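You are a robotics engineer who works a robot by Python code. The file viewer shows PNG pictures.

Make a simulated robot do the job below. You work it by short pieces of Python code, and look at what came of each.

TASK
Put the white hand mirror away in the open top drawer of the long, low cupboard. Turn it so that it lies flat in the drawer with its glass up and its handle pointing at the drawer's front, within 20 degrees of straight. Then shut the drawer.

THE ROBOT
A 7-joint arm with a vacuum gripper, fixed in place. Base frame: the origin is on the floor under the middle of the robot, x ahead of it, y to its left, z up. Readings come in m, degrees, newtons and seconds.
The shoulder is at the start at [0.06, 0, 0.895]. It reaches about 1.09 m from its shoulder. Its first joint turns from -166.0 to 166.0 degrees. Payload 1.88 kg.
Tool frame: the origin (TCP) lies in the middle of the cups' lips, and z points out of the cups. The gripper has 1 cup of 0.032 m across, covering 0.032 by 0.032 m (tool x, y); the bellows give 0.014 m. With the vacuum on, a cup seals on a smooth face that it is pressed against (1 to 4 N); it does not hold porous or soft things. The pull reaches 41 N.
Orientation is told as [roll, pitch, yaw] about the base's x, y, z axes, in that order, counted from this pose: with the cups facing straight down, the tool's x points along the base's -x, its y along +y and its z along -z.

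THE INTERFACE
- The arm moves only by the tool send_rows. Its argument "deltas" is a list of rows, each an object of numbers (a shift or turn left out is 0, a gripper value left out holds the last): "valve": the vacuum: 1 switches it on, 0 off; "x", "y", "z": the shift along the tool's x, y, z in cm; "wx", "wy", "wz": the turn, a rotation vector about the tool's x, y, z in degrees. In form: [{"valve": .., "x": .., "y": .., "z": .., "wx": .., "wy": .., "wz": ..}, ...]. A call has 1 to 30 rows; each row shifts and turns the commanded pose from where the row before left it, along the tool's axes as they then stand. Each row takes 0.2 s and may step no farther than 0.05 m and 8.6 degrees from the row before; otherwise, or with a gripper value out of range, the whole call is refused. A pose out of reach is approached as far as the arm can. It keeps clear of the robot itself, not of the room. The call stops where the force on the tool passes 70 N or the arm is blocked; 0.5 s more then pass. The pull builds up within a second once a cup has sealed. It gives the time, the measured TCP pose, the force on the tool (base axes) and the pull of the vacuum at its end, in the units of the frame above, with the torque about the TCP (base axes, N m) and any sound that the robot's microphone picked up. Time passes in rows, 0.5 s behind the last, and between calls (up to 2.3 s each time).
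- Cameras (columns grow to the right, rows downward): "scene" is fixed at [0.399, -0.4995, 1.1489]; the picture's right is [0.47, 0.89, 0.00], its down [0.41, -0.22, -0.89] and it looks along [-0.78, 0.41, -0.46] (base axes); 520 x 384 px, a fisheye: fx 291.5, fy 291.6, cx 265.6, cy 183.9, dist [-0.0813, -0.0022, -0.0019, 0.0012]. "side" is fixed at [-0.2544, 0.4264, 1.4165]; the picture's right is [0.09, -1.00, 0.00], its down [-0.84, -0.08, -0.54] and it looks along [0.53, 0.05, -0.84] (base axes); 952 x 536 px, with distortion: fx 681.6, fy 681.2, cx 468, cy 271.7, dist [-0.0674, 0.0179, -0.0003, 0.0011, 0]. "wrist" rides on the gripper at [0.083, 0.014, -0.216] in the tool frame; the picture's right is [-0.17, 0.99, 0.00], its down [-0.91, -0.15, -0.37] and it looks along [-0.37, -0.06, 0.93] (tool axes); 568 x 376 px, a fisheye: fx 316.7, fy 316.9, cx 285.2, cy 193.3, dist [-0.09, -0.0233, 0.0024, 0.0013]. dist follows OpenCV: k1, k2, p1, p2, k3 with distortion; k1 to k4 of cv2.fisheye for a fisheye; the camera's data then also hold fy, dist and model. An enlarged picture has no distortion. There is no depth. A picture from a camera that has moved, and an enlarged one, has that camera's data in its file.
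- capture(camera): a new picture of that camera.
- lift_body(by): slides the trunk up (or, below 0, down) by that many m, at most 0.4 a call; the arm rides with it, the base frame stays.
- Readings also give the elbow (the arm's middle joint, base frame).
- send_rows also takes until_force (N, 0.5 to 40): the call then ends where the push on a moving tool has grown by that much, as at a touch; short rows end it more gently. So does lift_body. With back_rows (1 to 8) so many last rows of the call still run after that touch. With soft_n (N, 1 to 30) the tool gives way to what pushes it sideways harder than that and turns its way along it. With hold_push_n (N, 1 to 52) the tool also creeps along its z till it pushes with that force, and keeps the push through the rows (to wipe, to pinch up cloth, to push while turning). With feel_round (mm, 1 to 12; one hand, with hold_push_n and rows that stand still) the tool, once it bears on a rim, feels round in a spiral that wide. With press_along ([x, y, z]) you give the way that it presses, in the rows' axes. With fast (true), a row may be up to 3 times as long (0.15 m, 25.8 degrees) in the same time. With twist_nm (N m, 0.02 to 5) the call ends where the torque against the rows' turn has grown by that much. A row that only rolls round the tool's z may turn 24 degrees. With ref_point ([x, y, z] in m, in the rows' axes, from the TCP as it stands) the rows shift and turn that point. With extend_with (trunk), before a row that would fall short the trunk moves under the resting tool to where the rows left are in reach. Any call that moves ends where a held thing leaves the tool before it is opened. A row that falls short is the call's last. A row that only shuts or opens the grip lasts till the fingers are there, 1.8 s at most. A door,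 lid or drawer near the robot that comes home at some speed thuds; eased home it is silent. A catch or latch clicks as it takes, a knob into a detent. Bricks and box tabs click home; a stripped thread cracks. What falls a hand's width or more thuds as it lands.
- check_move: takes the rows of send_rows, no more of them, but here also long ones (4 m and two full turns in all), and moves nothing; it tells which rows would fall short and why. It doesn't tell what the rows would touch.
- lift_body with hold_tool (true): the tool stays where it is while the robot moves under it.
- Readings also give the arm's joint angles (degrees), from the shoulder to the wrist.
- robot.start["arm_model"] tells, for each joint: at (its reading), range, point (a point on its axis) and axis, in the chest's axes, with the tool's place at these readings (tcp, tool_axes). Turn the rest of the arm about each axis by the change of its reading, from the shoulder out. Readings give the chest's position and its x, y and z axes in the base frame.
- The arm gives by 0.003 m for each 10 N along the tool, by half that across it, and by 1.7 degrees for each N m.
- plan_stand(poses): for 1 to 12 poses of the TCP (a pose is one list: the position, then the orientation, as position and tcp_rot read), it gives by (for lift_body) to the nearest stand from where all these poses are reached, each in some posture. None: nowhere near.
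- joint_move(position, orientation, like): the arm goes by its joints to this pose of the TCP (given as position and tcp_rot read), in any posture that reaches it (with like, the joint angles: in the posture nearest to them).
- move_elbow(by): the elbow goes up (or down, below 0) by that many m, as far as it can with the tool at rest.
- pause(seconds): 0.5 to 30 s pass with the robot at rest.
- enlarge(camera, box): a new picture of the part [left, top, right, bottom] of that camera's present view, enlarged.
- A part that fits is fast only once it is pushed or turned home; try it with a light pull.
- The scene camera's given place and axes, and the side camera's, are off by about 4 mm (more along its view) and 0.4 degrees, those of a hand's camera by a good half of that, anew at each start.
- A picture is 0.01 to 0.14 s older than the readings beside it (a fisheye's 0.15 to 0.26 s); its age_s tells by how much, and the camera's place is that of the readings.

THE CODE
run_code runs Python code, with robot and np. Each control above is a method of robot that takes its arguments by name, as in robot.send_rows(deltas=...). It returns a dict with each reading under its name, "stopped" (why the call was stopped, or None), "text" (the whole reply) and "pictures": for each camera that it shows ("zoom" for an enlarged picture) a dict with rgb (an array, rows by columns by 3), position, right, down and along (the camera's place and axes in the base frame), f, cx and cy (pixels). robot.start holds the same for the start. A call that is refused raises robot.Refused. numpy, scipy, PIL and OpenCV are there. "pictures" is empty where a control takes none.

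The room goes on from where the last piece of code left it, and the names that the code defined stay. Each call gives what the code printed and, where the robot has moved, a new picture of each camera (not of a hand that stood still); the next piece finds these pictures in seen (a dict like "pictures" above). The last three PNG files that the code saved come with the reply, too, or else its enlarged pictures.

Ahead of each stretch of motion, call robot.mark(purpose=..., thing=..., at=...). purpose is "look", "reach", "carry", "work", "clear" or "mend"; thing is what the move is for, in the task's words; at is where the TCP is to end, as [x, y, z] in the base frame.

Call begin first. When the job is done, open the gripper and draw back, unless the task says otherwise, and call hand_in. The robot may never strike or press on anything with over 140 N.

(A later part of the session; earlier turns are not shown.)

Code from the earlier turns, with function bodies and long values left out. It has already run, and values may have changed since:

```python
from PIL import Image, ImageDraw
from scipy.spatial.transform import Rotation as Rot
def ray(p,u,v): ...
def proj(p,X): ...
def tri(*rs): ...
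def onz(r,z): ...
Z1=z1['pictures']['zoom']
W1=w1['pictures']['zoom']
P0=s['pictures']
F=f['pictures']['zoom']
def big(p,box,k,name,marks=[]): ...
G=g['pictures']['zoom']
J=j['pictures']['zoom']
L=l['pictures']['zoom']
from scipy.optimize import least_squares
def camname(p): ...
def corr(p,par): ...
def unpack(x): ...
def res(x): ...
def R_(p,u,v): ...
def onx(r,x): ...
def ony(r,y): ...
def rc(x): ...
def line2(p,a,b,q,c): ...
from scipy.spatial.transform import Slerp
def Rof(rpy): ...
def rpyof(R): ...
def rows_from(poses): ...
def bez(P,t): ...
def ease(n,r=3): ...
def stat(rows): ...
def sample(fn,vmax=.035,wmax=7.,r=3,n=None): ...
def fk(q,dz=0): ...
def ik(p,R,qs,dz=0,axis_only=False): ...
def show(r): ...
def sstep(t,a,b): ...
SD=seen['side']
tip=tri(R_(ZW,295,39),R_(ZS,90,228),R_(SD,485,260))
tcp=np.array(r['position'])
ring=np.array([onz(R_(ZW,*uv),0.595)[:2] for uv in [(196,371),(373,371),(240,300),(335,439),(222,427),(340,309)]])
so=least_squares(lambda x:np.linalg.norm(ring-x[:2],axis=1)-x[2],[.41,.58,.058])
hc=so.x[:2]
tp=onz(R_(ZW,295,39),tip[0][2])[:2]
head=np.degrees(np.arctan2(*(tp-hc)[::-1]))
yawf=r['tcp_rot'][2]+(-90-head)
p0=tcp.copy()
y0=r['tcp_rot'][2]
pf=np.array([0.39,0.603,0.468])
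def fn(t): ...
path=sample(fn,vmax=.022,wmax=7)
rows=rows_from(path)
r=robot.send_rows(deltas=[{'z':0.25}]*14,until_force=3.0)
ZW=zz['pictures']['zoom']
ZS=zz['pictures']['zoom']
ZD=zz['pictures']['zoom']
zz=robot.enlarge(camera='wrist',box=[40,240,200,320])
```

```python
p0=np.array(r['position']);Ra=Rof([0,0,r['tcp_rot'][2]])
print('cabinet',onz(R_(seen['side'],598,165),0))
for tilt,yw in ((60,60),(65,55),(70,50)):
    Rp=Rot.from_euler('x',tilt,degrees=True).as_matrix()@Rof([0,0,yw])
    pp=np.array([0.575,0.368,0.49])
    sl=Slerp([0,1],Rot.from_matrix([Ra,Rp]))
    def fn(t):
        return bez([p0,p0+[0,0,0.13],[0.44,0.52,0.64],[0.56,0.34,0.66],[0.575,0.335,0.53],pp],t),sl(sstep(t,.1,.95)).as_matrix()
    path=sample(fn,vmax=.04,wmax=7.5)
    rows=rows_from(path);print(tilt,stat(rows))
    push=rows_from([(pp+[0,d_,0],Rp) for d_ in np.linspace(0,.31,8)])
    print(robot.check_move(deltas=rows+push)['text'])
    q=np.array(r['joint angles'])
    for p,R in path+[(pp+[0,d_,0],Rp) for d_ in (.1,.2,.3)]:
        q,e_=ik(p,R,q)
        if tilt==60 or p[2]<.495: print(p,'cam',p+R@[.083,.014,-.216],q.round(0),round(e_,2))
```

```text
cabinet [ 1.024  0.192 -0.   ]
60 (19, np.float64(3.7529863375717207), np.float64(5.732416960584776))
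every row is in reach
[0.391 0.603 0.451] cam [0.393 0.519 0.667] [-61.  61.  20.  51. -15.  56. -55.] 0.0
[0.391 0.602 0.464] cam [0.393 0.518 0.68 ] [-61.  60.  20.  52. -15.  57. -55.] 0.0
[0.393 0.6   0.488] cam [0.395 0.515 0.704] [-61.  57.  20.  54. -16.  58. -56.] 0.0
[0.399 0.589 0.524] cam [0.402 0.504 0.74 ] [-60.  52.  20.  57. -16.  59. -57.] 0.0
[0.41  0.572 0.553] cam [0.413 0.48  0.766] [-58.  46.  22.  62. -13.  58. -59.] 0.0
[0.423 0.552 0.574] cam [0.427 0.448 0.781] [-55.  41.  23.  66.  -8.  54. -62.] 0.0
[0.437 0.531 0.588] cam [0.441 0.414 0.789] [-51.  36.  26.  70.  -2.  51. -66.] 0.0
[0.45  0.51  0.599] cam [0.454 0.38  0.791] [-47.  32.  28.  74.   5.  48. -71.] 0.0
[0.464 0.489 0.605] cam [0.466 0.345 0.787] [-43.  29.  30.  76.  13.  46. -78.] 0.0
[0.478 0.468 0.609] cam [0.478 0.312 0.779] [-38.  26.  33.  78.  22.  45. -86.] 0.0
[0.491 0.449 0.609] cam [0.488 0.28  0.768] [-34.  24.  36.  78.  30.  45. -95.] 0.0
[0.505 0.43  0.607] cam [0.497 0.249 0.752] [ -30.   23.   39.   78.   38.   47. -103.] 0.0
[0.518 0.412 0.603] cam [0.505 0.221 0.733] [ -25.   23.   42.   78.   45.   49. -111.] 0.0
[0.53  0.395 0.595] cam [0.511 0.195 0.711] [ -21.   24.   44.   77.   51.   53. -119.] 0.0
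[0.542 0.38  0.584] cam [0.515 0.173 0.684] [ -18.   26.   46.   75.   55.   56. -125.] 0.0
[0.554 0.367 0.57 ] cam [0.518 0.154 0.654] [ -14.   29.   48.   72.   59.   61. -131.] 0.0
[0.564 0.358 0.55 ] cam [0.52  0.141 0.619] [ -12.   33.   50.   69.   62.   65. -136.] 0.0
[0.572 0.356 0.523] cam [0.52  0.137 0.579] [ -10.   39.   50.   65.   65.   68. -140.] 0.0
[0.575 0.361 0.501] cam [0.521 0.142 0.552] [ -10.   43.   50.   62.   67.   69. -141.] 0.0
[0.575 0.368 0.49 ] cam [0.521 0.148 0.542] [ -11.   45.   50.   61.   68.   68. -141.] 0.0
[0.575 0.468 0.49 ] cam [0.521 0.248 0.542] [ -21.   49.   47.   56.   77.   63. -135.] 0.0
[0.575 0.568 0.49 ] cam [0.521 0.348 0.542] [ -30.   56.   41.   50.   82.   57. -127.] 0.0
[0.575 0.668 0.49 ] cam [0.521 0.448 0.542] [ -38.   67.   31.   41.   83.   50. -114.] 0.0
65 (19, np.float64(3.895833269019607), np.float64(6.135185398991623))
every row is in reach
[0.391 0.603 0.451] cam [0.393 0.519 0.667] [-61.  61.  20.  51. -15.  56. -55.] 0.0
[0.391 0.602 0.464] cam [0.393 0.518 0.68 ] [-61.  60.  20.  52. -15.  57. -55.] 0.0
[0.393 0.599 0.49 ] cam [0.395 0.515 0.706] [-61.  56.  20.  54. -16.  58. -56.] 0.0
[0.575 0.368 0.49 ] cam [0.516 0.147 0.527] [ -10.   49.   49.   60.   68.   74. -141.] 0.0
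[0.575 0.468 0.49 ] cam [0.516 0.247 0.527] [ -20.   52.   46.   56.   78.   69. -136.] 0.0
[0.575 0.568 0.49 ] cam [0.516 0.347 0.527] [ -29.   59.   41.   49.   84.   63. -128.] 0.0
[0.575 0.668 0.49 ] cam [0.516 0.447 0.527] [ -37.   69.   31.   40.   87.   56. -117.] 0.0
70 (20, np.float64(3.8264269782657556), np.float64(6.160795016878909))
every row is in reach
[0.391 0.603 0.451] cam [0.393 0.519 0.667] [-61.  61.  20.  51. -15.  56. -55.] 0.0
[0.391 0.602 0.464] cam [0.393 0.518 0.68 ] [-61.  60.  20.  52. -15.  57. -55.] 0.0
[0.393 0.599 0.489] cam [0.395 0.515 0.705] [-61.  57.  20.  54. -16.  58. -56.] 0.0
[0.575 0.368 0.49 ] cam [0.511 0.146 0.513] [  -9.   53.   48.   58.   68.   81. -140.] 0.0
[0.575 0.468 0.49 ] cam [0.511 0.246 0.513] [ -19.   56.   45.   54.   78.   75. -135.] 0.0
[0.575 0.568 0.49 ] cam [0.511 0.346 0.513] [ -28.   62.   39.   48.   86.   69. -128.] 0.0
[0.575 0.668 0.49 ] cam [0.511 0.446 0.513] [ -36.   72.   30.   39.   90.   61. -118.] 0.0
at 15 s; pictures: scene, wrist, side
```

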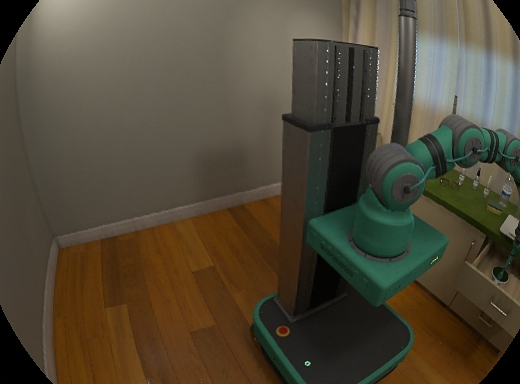

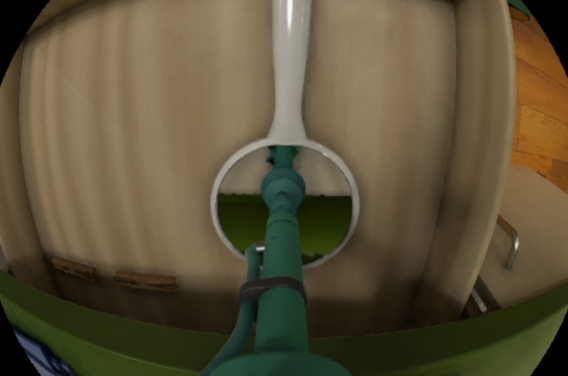

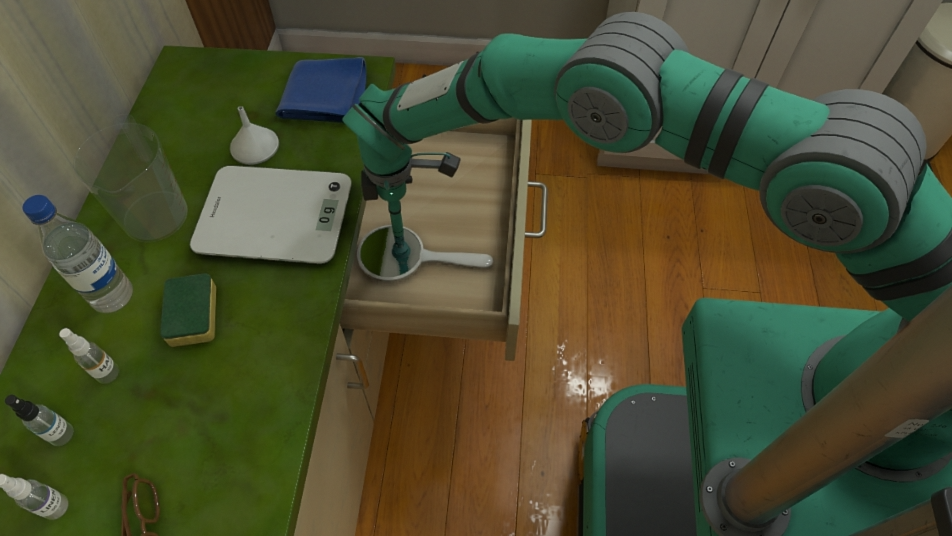

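```python
plans={}
for tilt,yw in ((75,50),(80,50),(85,45),(90,45)):
    Rp=Rot.from_euler('x',tilt,degrees=True).as_matrix()@Rof([0,0,yw])
    pp=np.array([0.575,0.372,0.49])
    sl=Slerp([0,1],Rot.from_matrix([Ra,Rp]))
    def fn(t):
        return bez([p0,p0+[0,0,0.12],[0.44,0.52,0.63],[0.56,0.34,0.65],[0.575,0.335,0.53],pp],t),sl(sstep(t,.1,.95)).as_matrix()
    path=sample(fn,vmax=.04,wmax=7.5)
    rows=rows_from(path);print(tilt,stat(rows))
    push=rows_from([(pp+[0,d_,0],Rp) for d_ in np.linspace(0,.31,8)])
    print(robot.check_move(deltas=rows+push)['text'])
    plans[tilt]=(rows,Rp,path)
    q=np.array(r['joint angles'])
    for p,R in path+[(pp+[0,d_,0],Rp) for d_ in (.1,.2,.3)]:
        q,e_=ik(p,R,q)
        if p[2]<.495 and p[0]>.5: print(p,'cam',p+R@[.083,.014,-.216],q.round(0),round(e_,2),fk(q)[2][3:6].ravel())
```

```text
75 (20, np.float64(3.8365079577657597), np.float64(6.338601475877782))
every row is in reach
[0.575 0.372 0.49 ] cam [0.511 0.149 0.493] [  -8.   57.   47.   55.   67.   87. -144.] 0.0 [0.405 0.051 0.914 0.485 0.063 0.813 0.575 0.076 0.569]
[0.575 0.472 0.49 ] cam [0.511 0.249 0.493] [ -19.   61.   44.   52.   78.   81. -139.] 0.0 [0.395 0.115 0.904 0.476 0.143 0.807 0.575 0.176 0.569]
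[0.575 0.572 0.49 ] cam [0.511 0.349 0.493] [ -28.   67.   39.   46.   87.   75. -132.] 0.0 [0.38  0.172 0.884 0.463 0.217 0.796 0.575 0.276 0.569]
[0.575 0.672 0.49 ] cam [0.511 0.449 0.493] [ -36.   77.   29.   37.   93.   66. -122.] 0.0 [0.362 0.221 0.849 0.447 0.283 0.776 0.575 0.376 0.569]
80 (20, np.float64(3.916225806819622), np.float64(6.559397683476738))
every row is in reach
[0.575 0.372 0.49 ] cam [0.511 0.15  0.474] [  -8.   62.   46.   52.   66.   93. -147.] 0.0 [0.408 0.048 0.889 0.487 0.059 0.788 0.575 0.071 0.543]
[0.575 0.472 0.49 ] cam [0.511 0.25  0.474] [ -18.   65.   43.   49.   77.   88. -143.] 0.0 [0.398 0.112 0.88  0.478 0.139 0.783 0.575 0.171 0.543]
[0.575 0.572 0.49 ] cam [0.511 0.35  0.474] [ -28.   71.   37.   43.   87.   81. -136.] 0.0 [0.382 0.17  0.86  0.465 0.213 0.772 0.575 0.271 0.543]
[0.575 0.672 0.49 ] cam [0.511 0.45  0.474] [ -36.   81.   27.   35.   94.   72. -126.] 0.0 [0.362 0.218 0.825 0.448 0.279 0.751 0.575 0.371 0.543]
85 (21, np.float64(3.8516460325424506), np.float64(6.539629447453426))
every row is in reach
[0.575 0.372 0.49 ] cam [0.506 0.153 0.46 ] [  -7.   67.   44.   50.   65.  100. -146.] 0.0 [0.411 0.046 0.864 0.489 0.056 0.762 0.575 0.067 0.517]
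[0.575 0.472 0.49 ] cam [0.506 0.253 0.46 ] [ -18.   70.   40.   47.   76.   94. -141.] 0.0 [0.401 0.111 0.855 0.48  0.137 0.757 0.575 0.167 0.517]
[0.575 0.572 0.49 ] cam [0.506 0.353 0.46 ] [ -27.   76.   34.   42.   87.   87. -134.] 0.0 [0.384 0.168 0.836 0.466 0.211 0.746 0.575 0.267 0.517]
[0.575 0.672 0.49 ] cam [0.506 0.453 0.46 ] [ -35.   87.   23.   33.   95.   77. -124.] 0.0 [0.362 0.215 0.798 0.447 0.276 0.724 0.575 0.367 0.517]
90 (22, np.float64(3.7531644781437437), np.float64(6.406736349343556))
every row is in reach
[0.575 0.372 0.49 ] cam [0.506 0.156 0.441] [  -7.   72.   42.   46.   63.  106. -149.] 0.0 [0.411 0.045 0.837 0.488 0.055 0.735 0.575 0.066 0.49 ]
[0.575 0.472 0.49 ] cam [0.506 0.256 0.441] [ -18.   76.   38.   44.   76.  100. -144.] 0.0 [0.401 0.11  0.828 0.48  0.135 0.73  0.575 0.166 0.49 ]
[0.575 0.572 0.49 ] cam [0.506 0.356 0.441] [ -27.   82.   31.   38.   87.   92. -137.] 0.0 [0.383 0.167 0.808 0.465 0.209 0.719 0.575 0.266 0.49 ]
[0.575 0.672 0.49 ] cam [0.506 0.456 0.441] [ -35.   94.   19.   29.   96.   82. -126.] 0.0 [0.358 0.212 0.768 0.445 0.274 0.695 0.575 0.366 0.49 ]
at 15 s; pictures: scene, wrist, side
```

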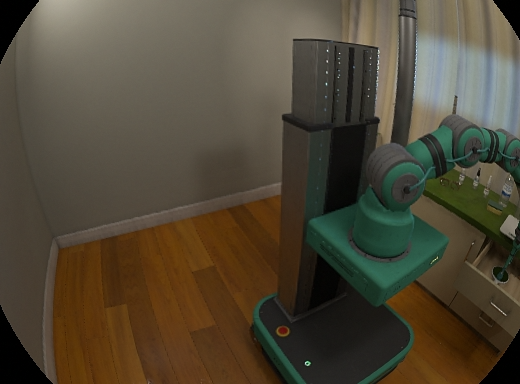

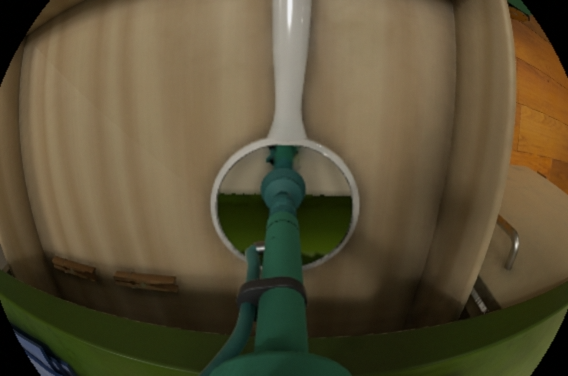

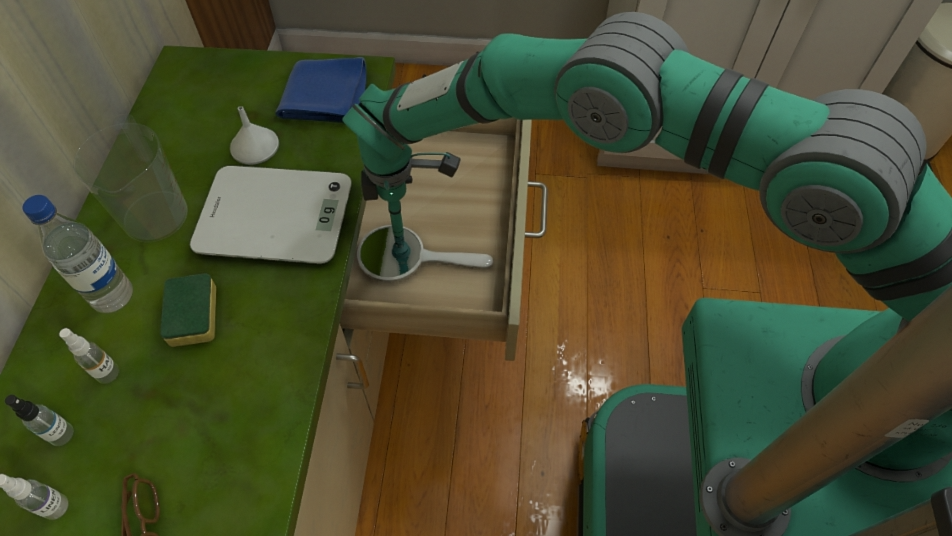

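```python
rows,Rp,path=plans[90]
print(min((p+R@[.083,.014,-.216])[2] for p,R in path if (p+R@[.083,.014,-.216])[1]>.3))
robot.mark(purpose='clear',thing='white hand mirror',at=[float(v) for v in p0])
r=robot.send_rows(deltas=[{'valve':0}]);show(r)
if r['pull']>1.5:
    r=robot.pause(seconds=0.5);show(r)
assert r['pull']<1.5
robot.mark(purpose='reach',thing='top drawer',at=[0.575,0.372,0.49])
r=robot.send_rows(deltas=rows);show(r)
zz=robot.enlarge(camera='side',box=[340,140,580,320]);ZD=zz['pictures']['zoom']
zz=robot.enlarge(camera='scene',box=[475,245,520,315]);ZS=zz['pictures']['zoom']
```

```text
0.667
clock: 16.2
position: [0.3914, 0.6023, 0.4511]
tcp_rot: [-0.3, 0.0, 101.0]
contact_force: [0.3, -0.2, -0.3]
mean force: [0.0, -0.13, -0.22]
torque: [-0.01, -0.03, 0.0]
pull: 0.0
joint angles: [-61.3, 60.6, 20.2, 51.2, -15.0, 55.7, -54.3]
elbow: [0.2395, 0.3287, 0.9831]
joints allow a turn about the tool's z of: [230.0, -110.0]
trunk travel left (down, up): [-0.338, 0.252]
chest position: [0.0007, 0.0014, 0.8944]
chest axes: [[1.0, 0.0, -0.0003], [0.0, 1.0, -0.0016], [0.0003, 0.0016, 1.0]]
clock: 21.0
position: [0.577, 0.3732, 0.491]
tcp_rot: [90.2, -45.2, 0.5]
contact_force: [-0.4, 0.1, -0.4]
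torque: [0.0, -0.03, 0.0]
pull: 0.0
joint angles: [-7.4, 72.9, 41.3, 45.6, 62.5, 106.6, -148.9]
elbow: [0.4113, 0.0442, 0.8356]
joints allow a turn about the tool's z of: [320.0, -30.0]
trunk travel left (down, up): [-0.338, 0.252]
chest position: [0.001, 0.0006, 0.8941]
chest axes: [[1.0, -0.0001, -0.001], [0.0001, 1.0, -0.0006], [0.001, 0.0006, 1.0]]
at 21 s; pictures: scene, wrist, side, 056_zoom.png, 057_zoom.png
```

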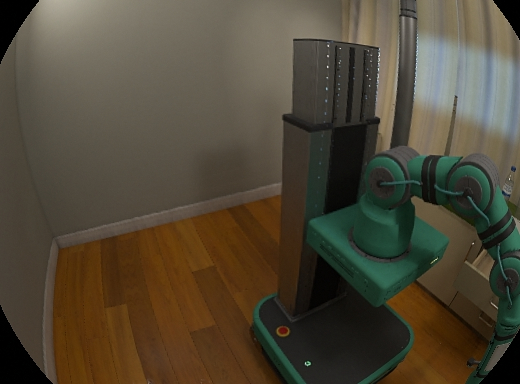

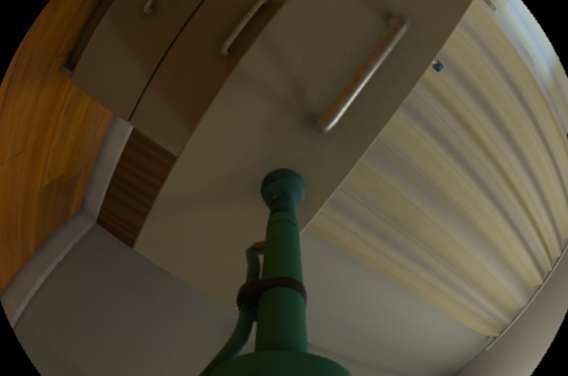

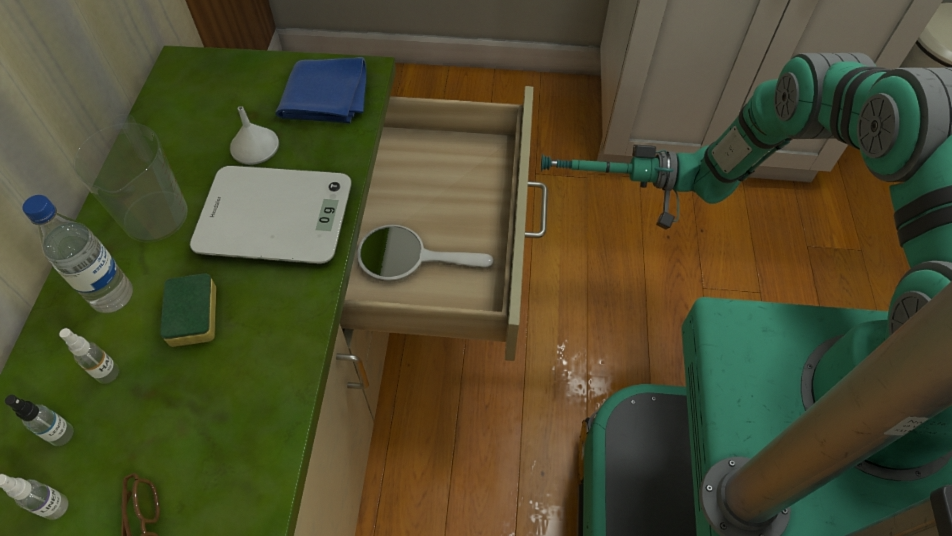

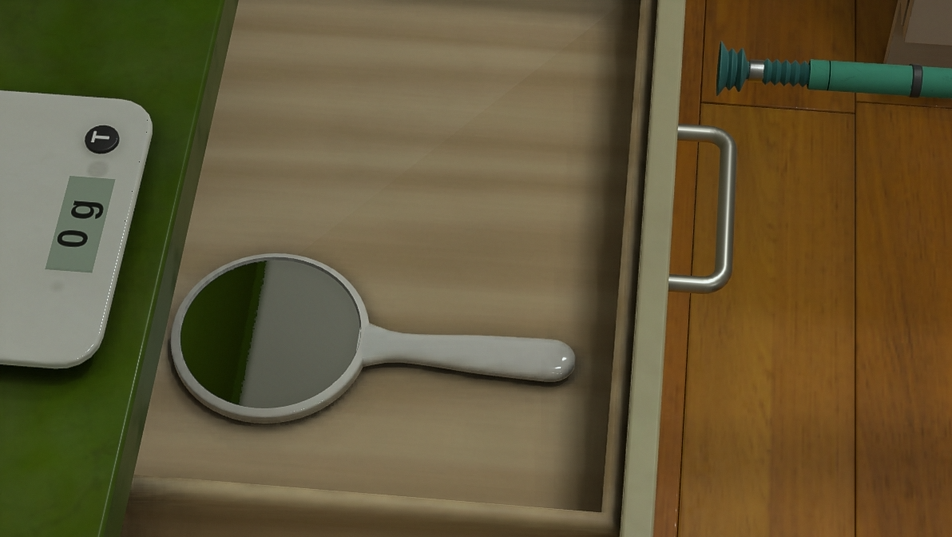

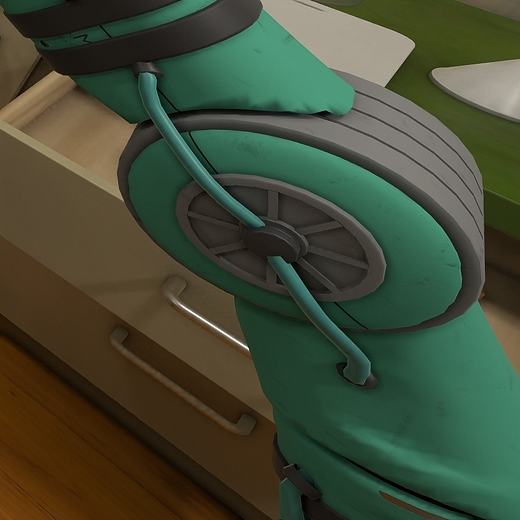

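```python
ring=np.array([onz(R_(ZD,*uv),0.446)[:2] for uv in [(181,337),(278,260),(360,325),(262,408)]])
so=least_squares(lambda x:np.linalg.norm(ring-x[:2],axis=1)-x[2],[.39,.62,.052]);tp=onz(R_(ZD,575,360),0.443)
print(so.x,tp,np.degrees(np.arctan2(*(tp[:2]-so.x[:2])[::-1])))
print('door handle foot',tri(R_(Z1,577,257),R_(W1,491,26),R_(F,187,386)))
print('lower handle foot',onx(R_(ZS,121,333),0.418),onx(R_(ZS,247,422),0.527),'upper',onx(R_(L,379,375),0.527))
print('door corner',tri(R_(G,159,152),R_(Z1,589,181)))
zz=robot.enlarge(camera='wrist',box=[90,0,290,170]);ZW=zz['pictures']['zoom']
```

```text
[0.39  0.622 0.052] [0.39  0.445 0.443] -90.18831319006065
door handle foot (array([0.17 , 0.668, 0.475]), [0.0006751043556853133, 0.0007355154790711807, 0.001275435093556605])
lower handle foot [0.418 0.805 0.054] [0.527 0.673 0.163] upper [0.527 0.404 0.48 ]
door corner (array([0.206, 0.664, 0.528]), [0.012438523150768892, 0.012438523150768802])
at 21 s; pictures: 059_zoom.png
```

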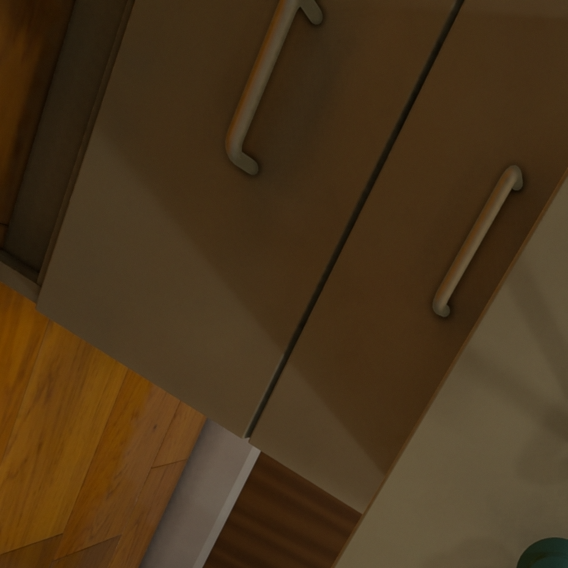

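```python
Rm=Rof(r['tcp_rot']);dv=Rm.T@np.array([0,1.,0]);print(dv)
def along(steps): return [dict(zip('xyz',[float(v) for v in dv*st])) for st in steps]
steps=[0.7,0.9,0.7,0.7,0.9,1.3,1.7]+[2.0]*8+[1.7,1.3,0.9,0.6];print(sum(steps))
robot.mark(purpose='work',thing='top drawer',at=[0.577,0.67,0.49])
r=robot.send_rows(deltas=along(steps));show(r)
```

```text
[-0.006 -0.01   1.   ]
27.4
clock: 25.1
position: [0.5788, 0.6438, 0.4867]
tcp_rot: [89.9, -44.9, 0.5]
contact_force: [-0.6, -6.6, -0.3]
torque: [-0.01, -0.02, -0.06]
pull: 0.1
joint angles: [-33.0, 90.8, 23.1, 30.2, 92.8, 85.0, -128.2]
elbow: [0.3652, 0.1962, 0.7756]
joints allow a turn about the tool's z of: [300.0, -50.0]
trunk travel left (down, up): [-0.338, 0.252]
chest position: [0.0008, 0.001, 0.8941]
chest axes: [[1.0, 0.0001, -0.0008], [-0.0001, 1.0, -0.001], [0.0008, 0.001, 1.0]]
at 25 s; pictures: scene, wrist, side
```

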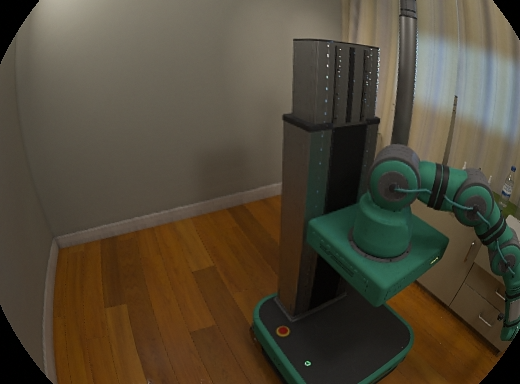

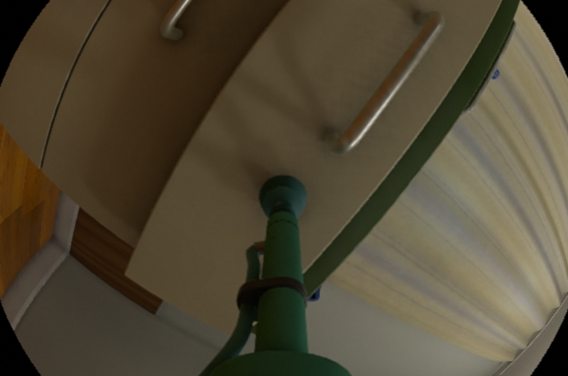

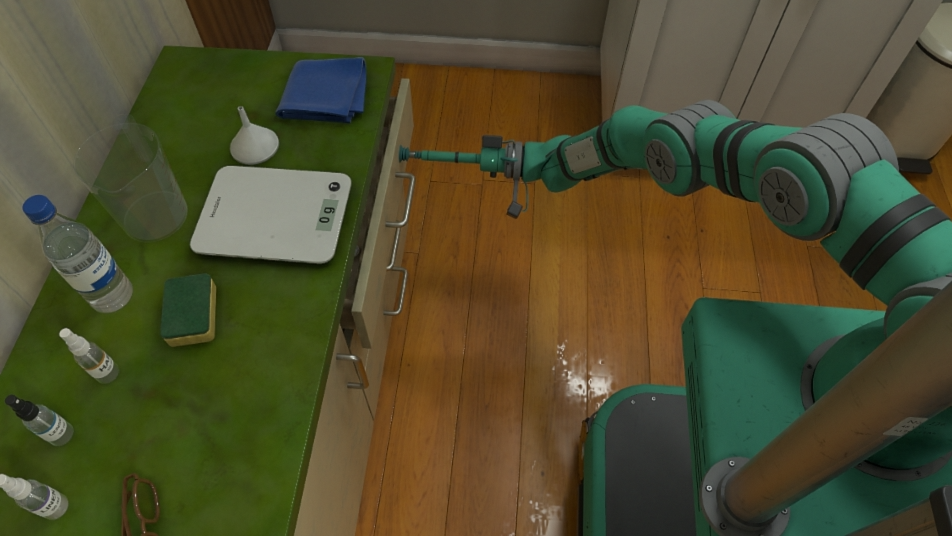

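```python
rows=along([0.5]*6+[0.3]*9)
print(robot.check_move(deltas=rows)['text'])
robot.mark(purpose='work',thing='top drawer',at=[0.579,0.683,0.487])
r=robot.send_rows(deltas=rows,until_force=10);show(r)
zz=robot.enlarge(camera='side',box=[310,250,420,390]);ZD=zz['pictures']['zoom']
zz=robot.enlarge(camera='scene',box=[455,225,500,290]);ZS=zz['pictures']['zoom']
```

```text
every row is in reach
clock: 27.9
position: [0.5776, 0.6797, 0.4861]
tcp_rot: [89.7, -44.8, 0.3]
contact_force: [1.2, -5.1, -0.8]
torque: [0.03, -0.06, 0.04]
pull: 0.0
joint angles: [-35.8, 96.2, 17.7, 26.1, 95.8, 80.3, -123.3]
elbow: [0.3539, 0.2114, 0.7575]
joints allow a turn about the tool's z of: [300.0, -60.0]
trunk travel left (down, up): [-0.338, 0.252]
chest position: [0.0018, 0.0013, 0.8949]
chest axes: [[1.0, 0.0002, -0.0009], [-0.0002, 1.0, -0.0011], [0.0009, 0.0011, 1.0]]
heard: thud
stopped in row 11: the force on the tool changed by as much as was asked; the commanded pose now lies on the row's line, as far along as the tool got
at 28 s; pictures: scene, wrist, side, 064_zoom.png, 065_zoom.png
```

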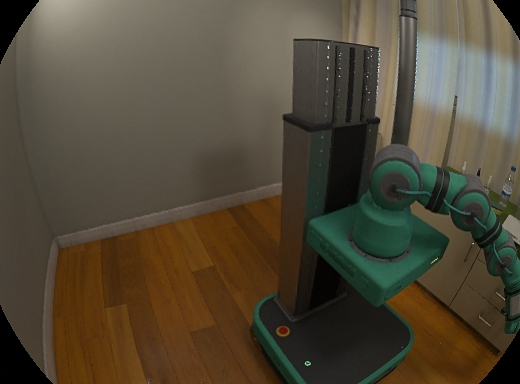

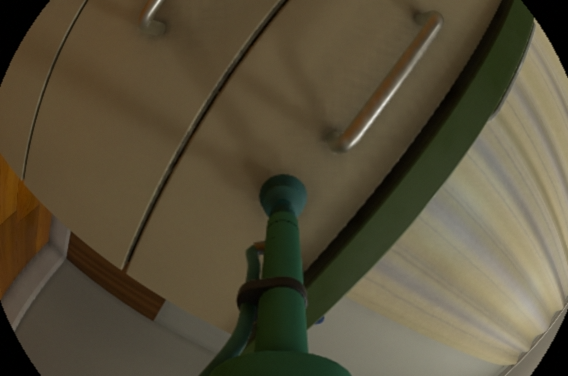

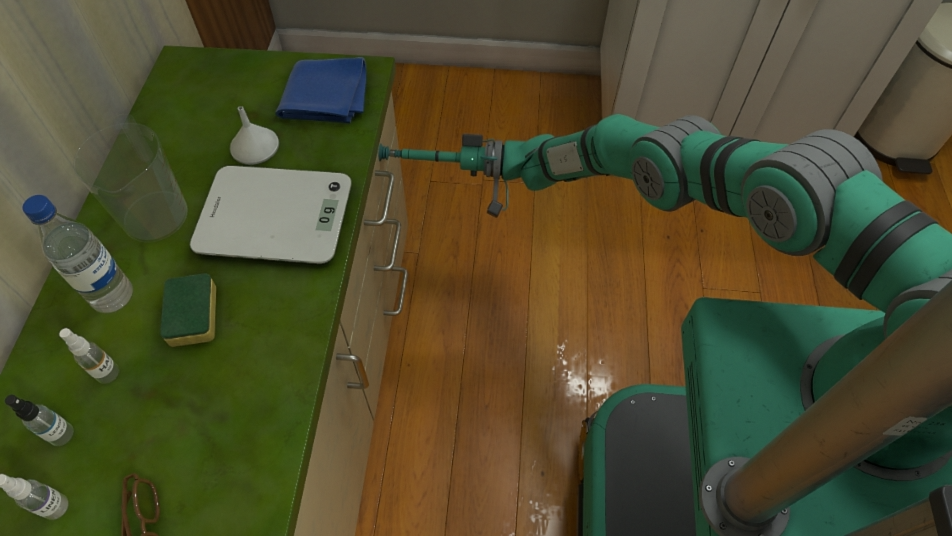

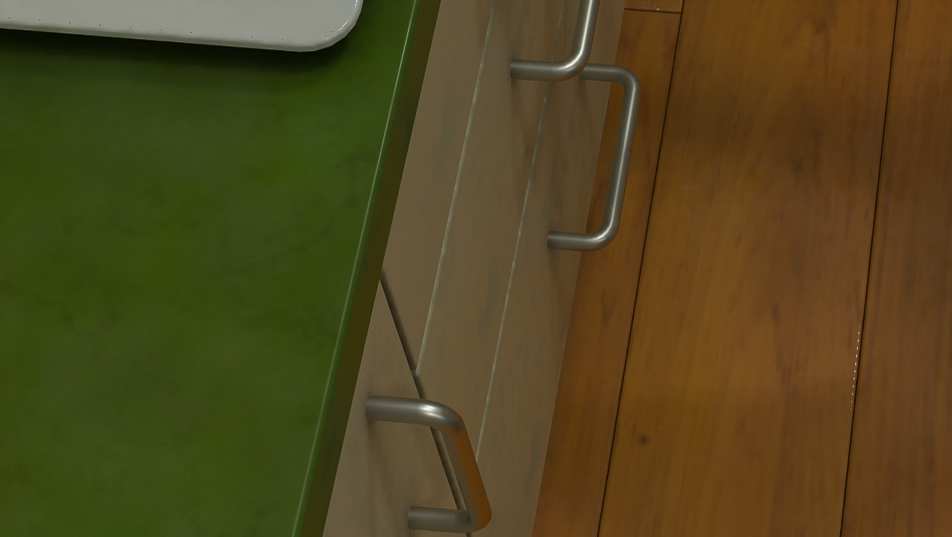

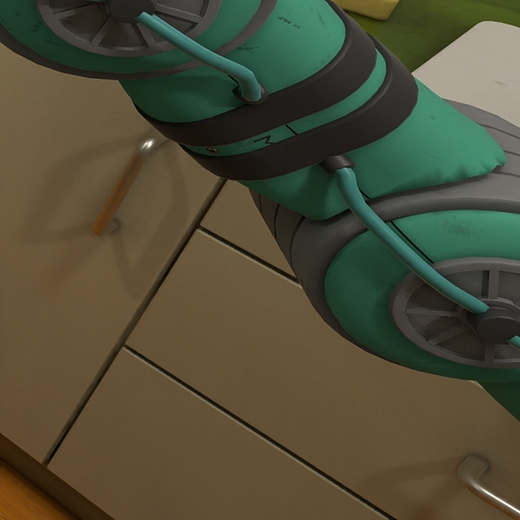

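```python
robot.mark(purpose='clear',thing='top drawer',at=[0.578,0.53,0.487])
r=robot.send_rows(deltas=along([-1,-2,-3,-3,-3,-2,-1]));show(r)
zz=robot.enlarge(camera='side',box=[310,60,460,400]);ZD=zz['pictures']['zoom']
a0=np.asarray(P0['side']['rgb']).astype(np.uint8);a1=np.asarray(r['pictures']['side']['rgb'] if 'side' in r['pictures'] else robot.capture(camera='side')['pictures']['side']['rgb']).astype(np.uint8)
Image.fromarray(np.hstack([a0[:,:560],a1[:,:560]])).save('before_after.png')
Image.fromarray(np.asarray(ZD['rgb']).astype(np.uint8)).save('front.png')
```

```text
clock: 29.7
position: [0.5757, 0.5326, 0.4887]
tcp_rot: [89.7, -44.8, 0.3]
contact_force: [1.2, -0.3, 1.1]
torque: [-0.01, 0.04, 0.0]
pull: 0.0
joint angles: [-23.7, 78.3, 36.4, 39.0, 82.5, 95.4, -139.3]
elbow: [0.3889, 0.1424, 0.8186]
joints allow a turn about the tool's z of: [310.0, -40.0]
trunk travel left (down, up): [-0.338, 0.252]
chest position: [0.0017, 0.001, 0.8949]
chest axes: [[1.0, 0.0001, -0.0009], [-0.0001, 1.0, -0.0009], [0.0009, 0.0009, 1.0]]
at 30 s; pictures: scene, wrist, side, before_after.png, front.png
```

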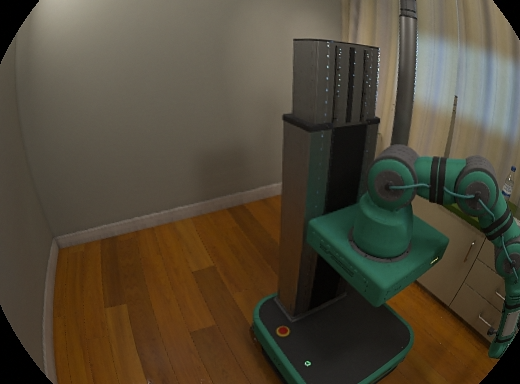

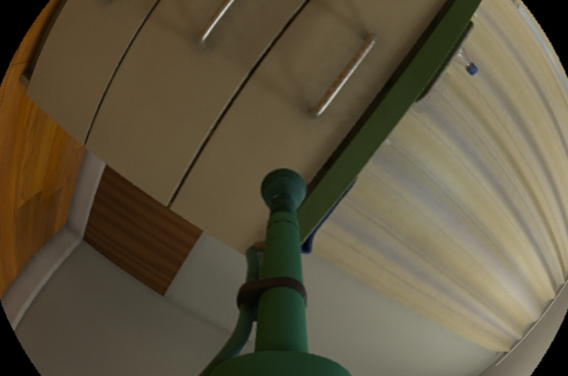

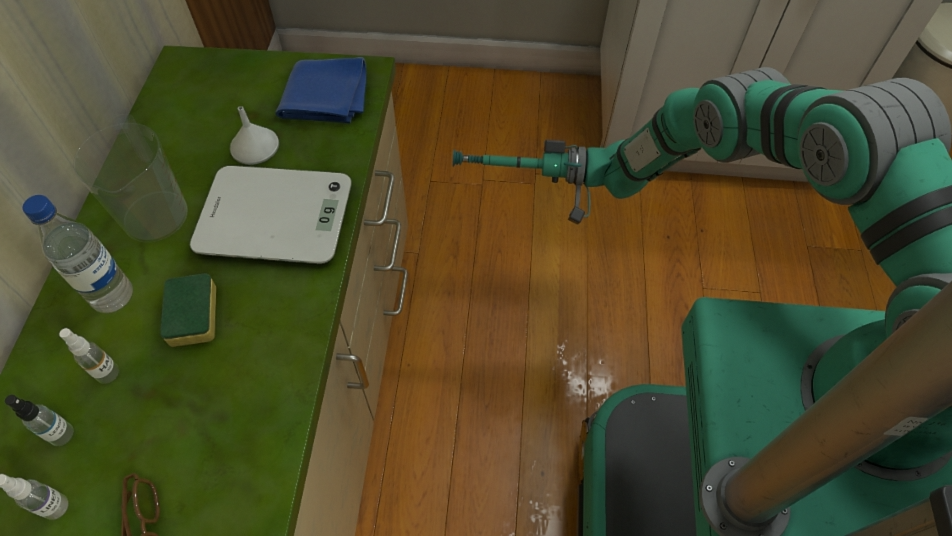

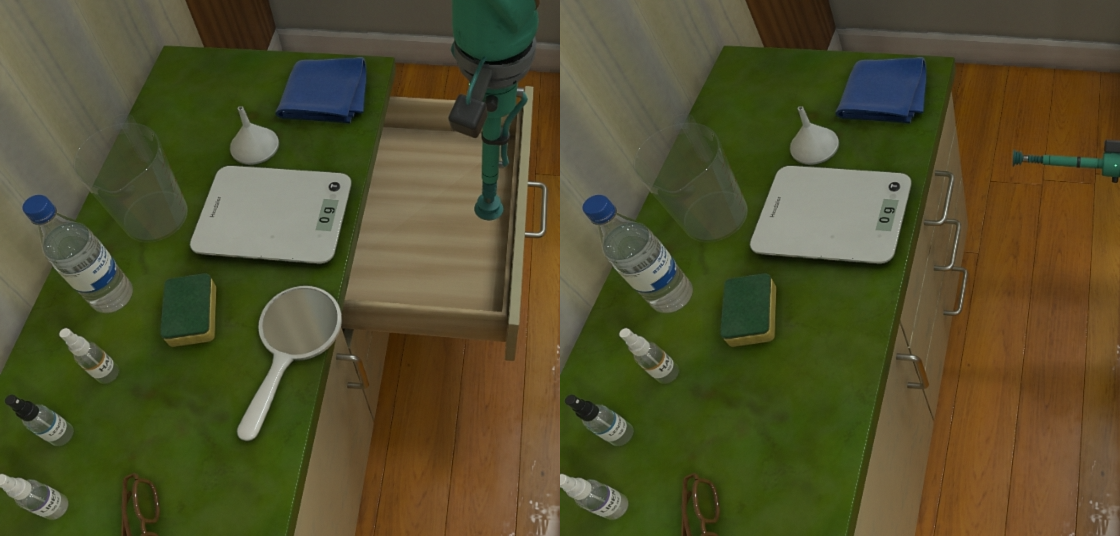

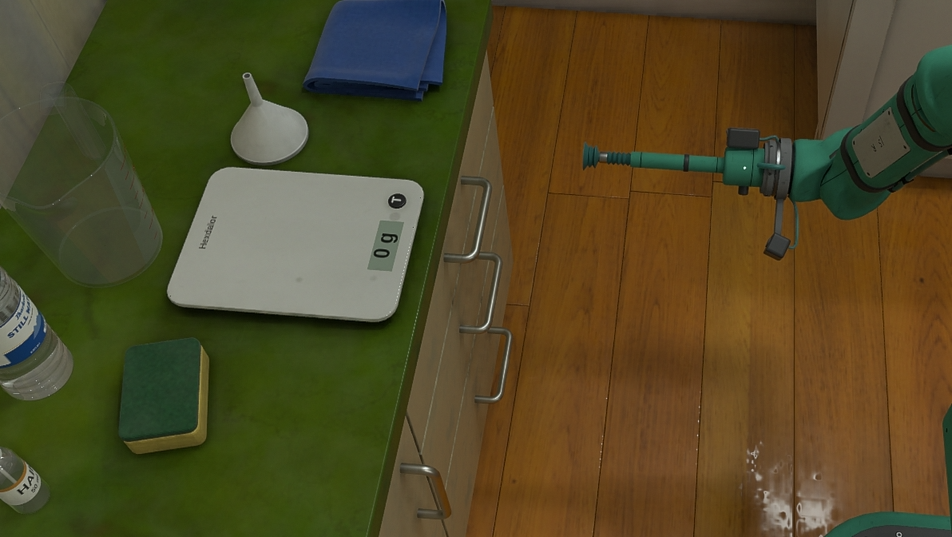

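Request:
hand_in()

```text
Handed in.
```

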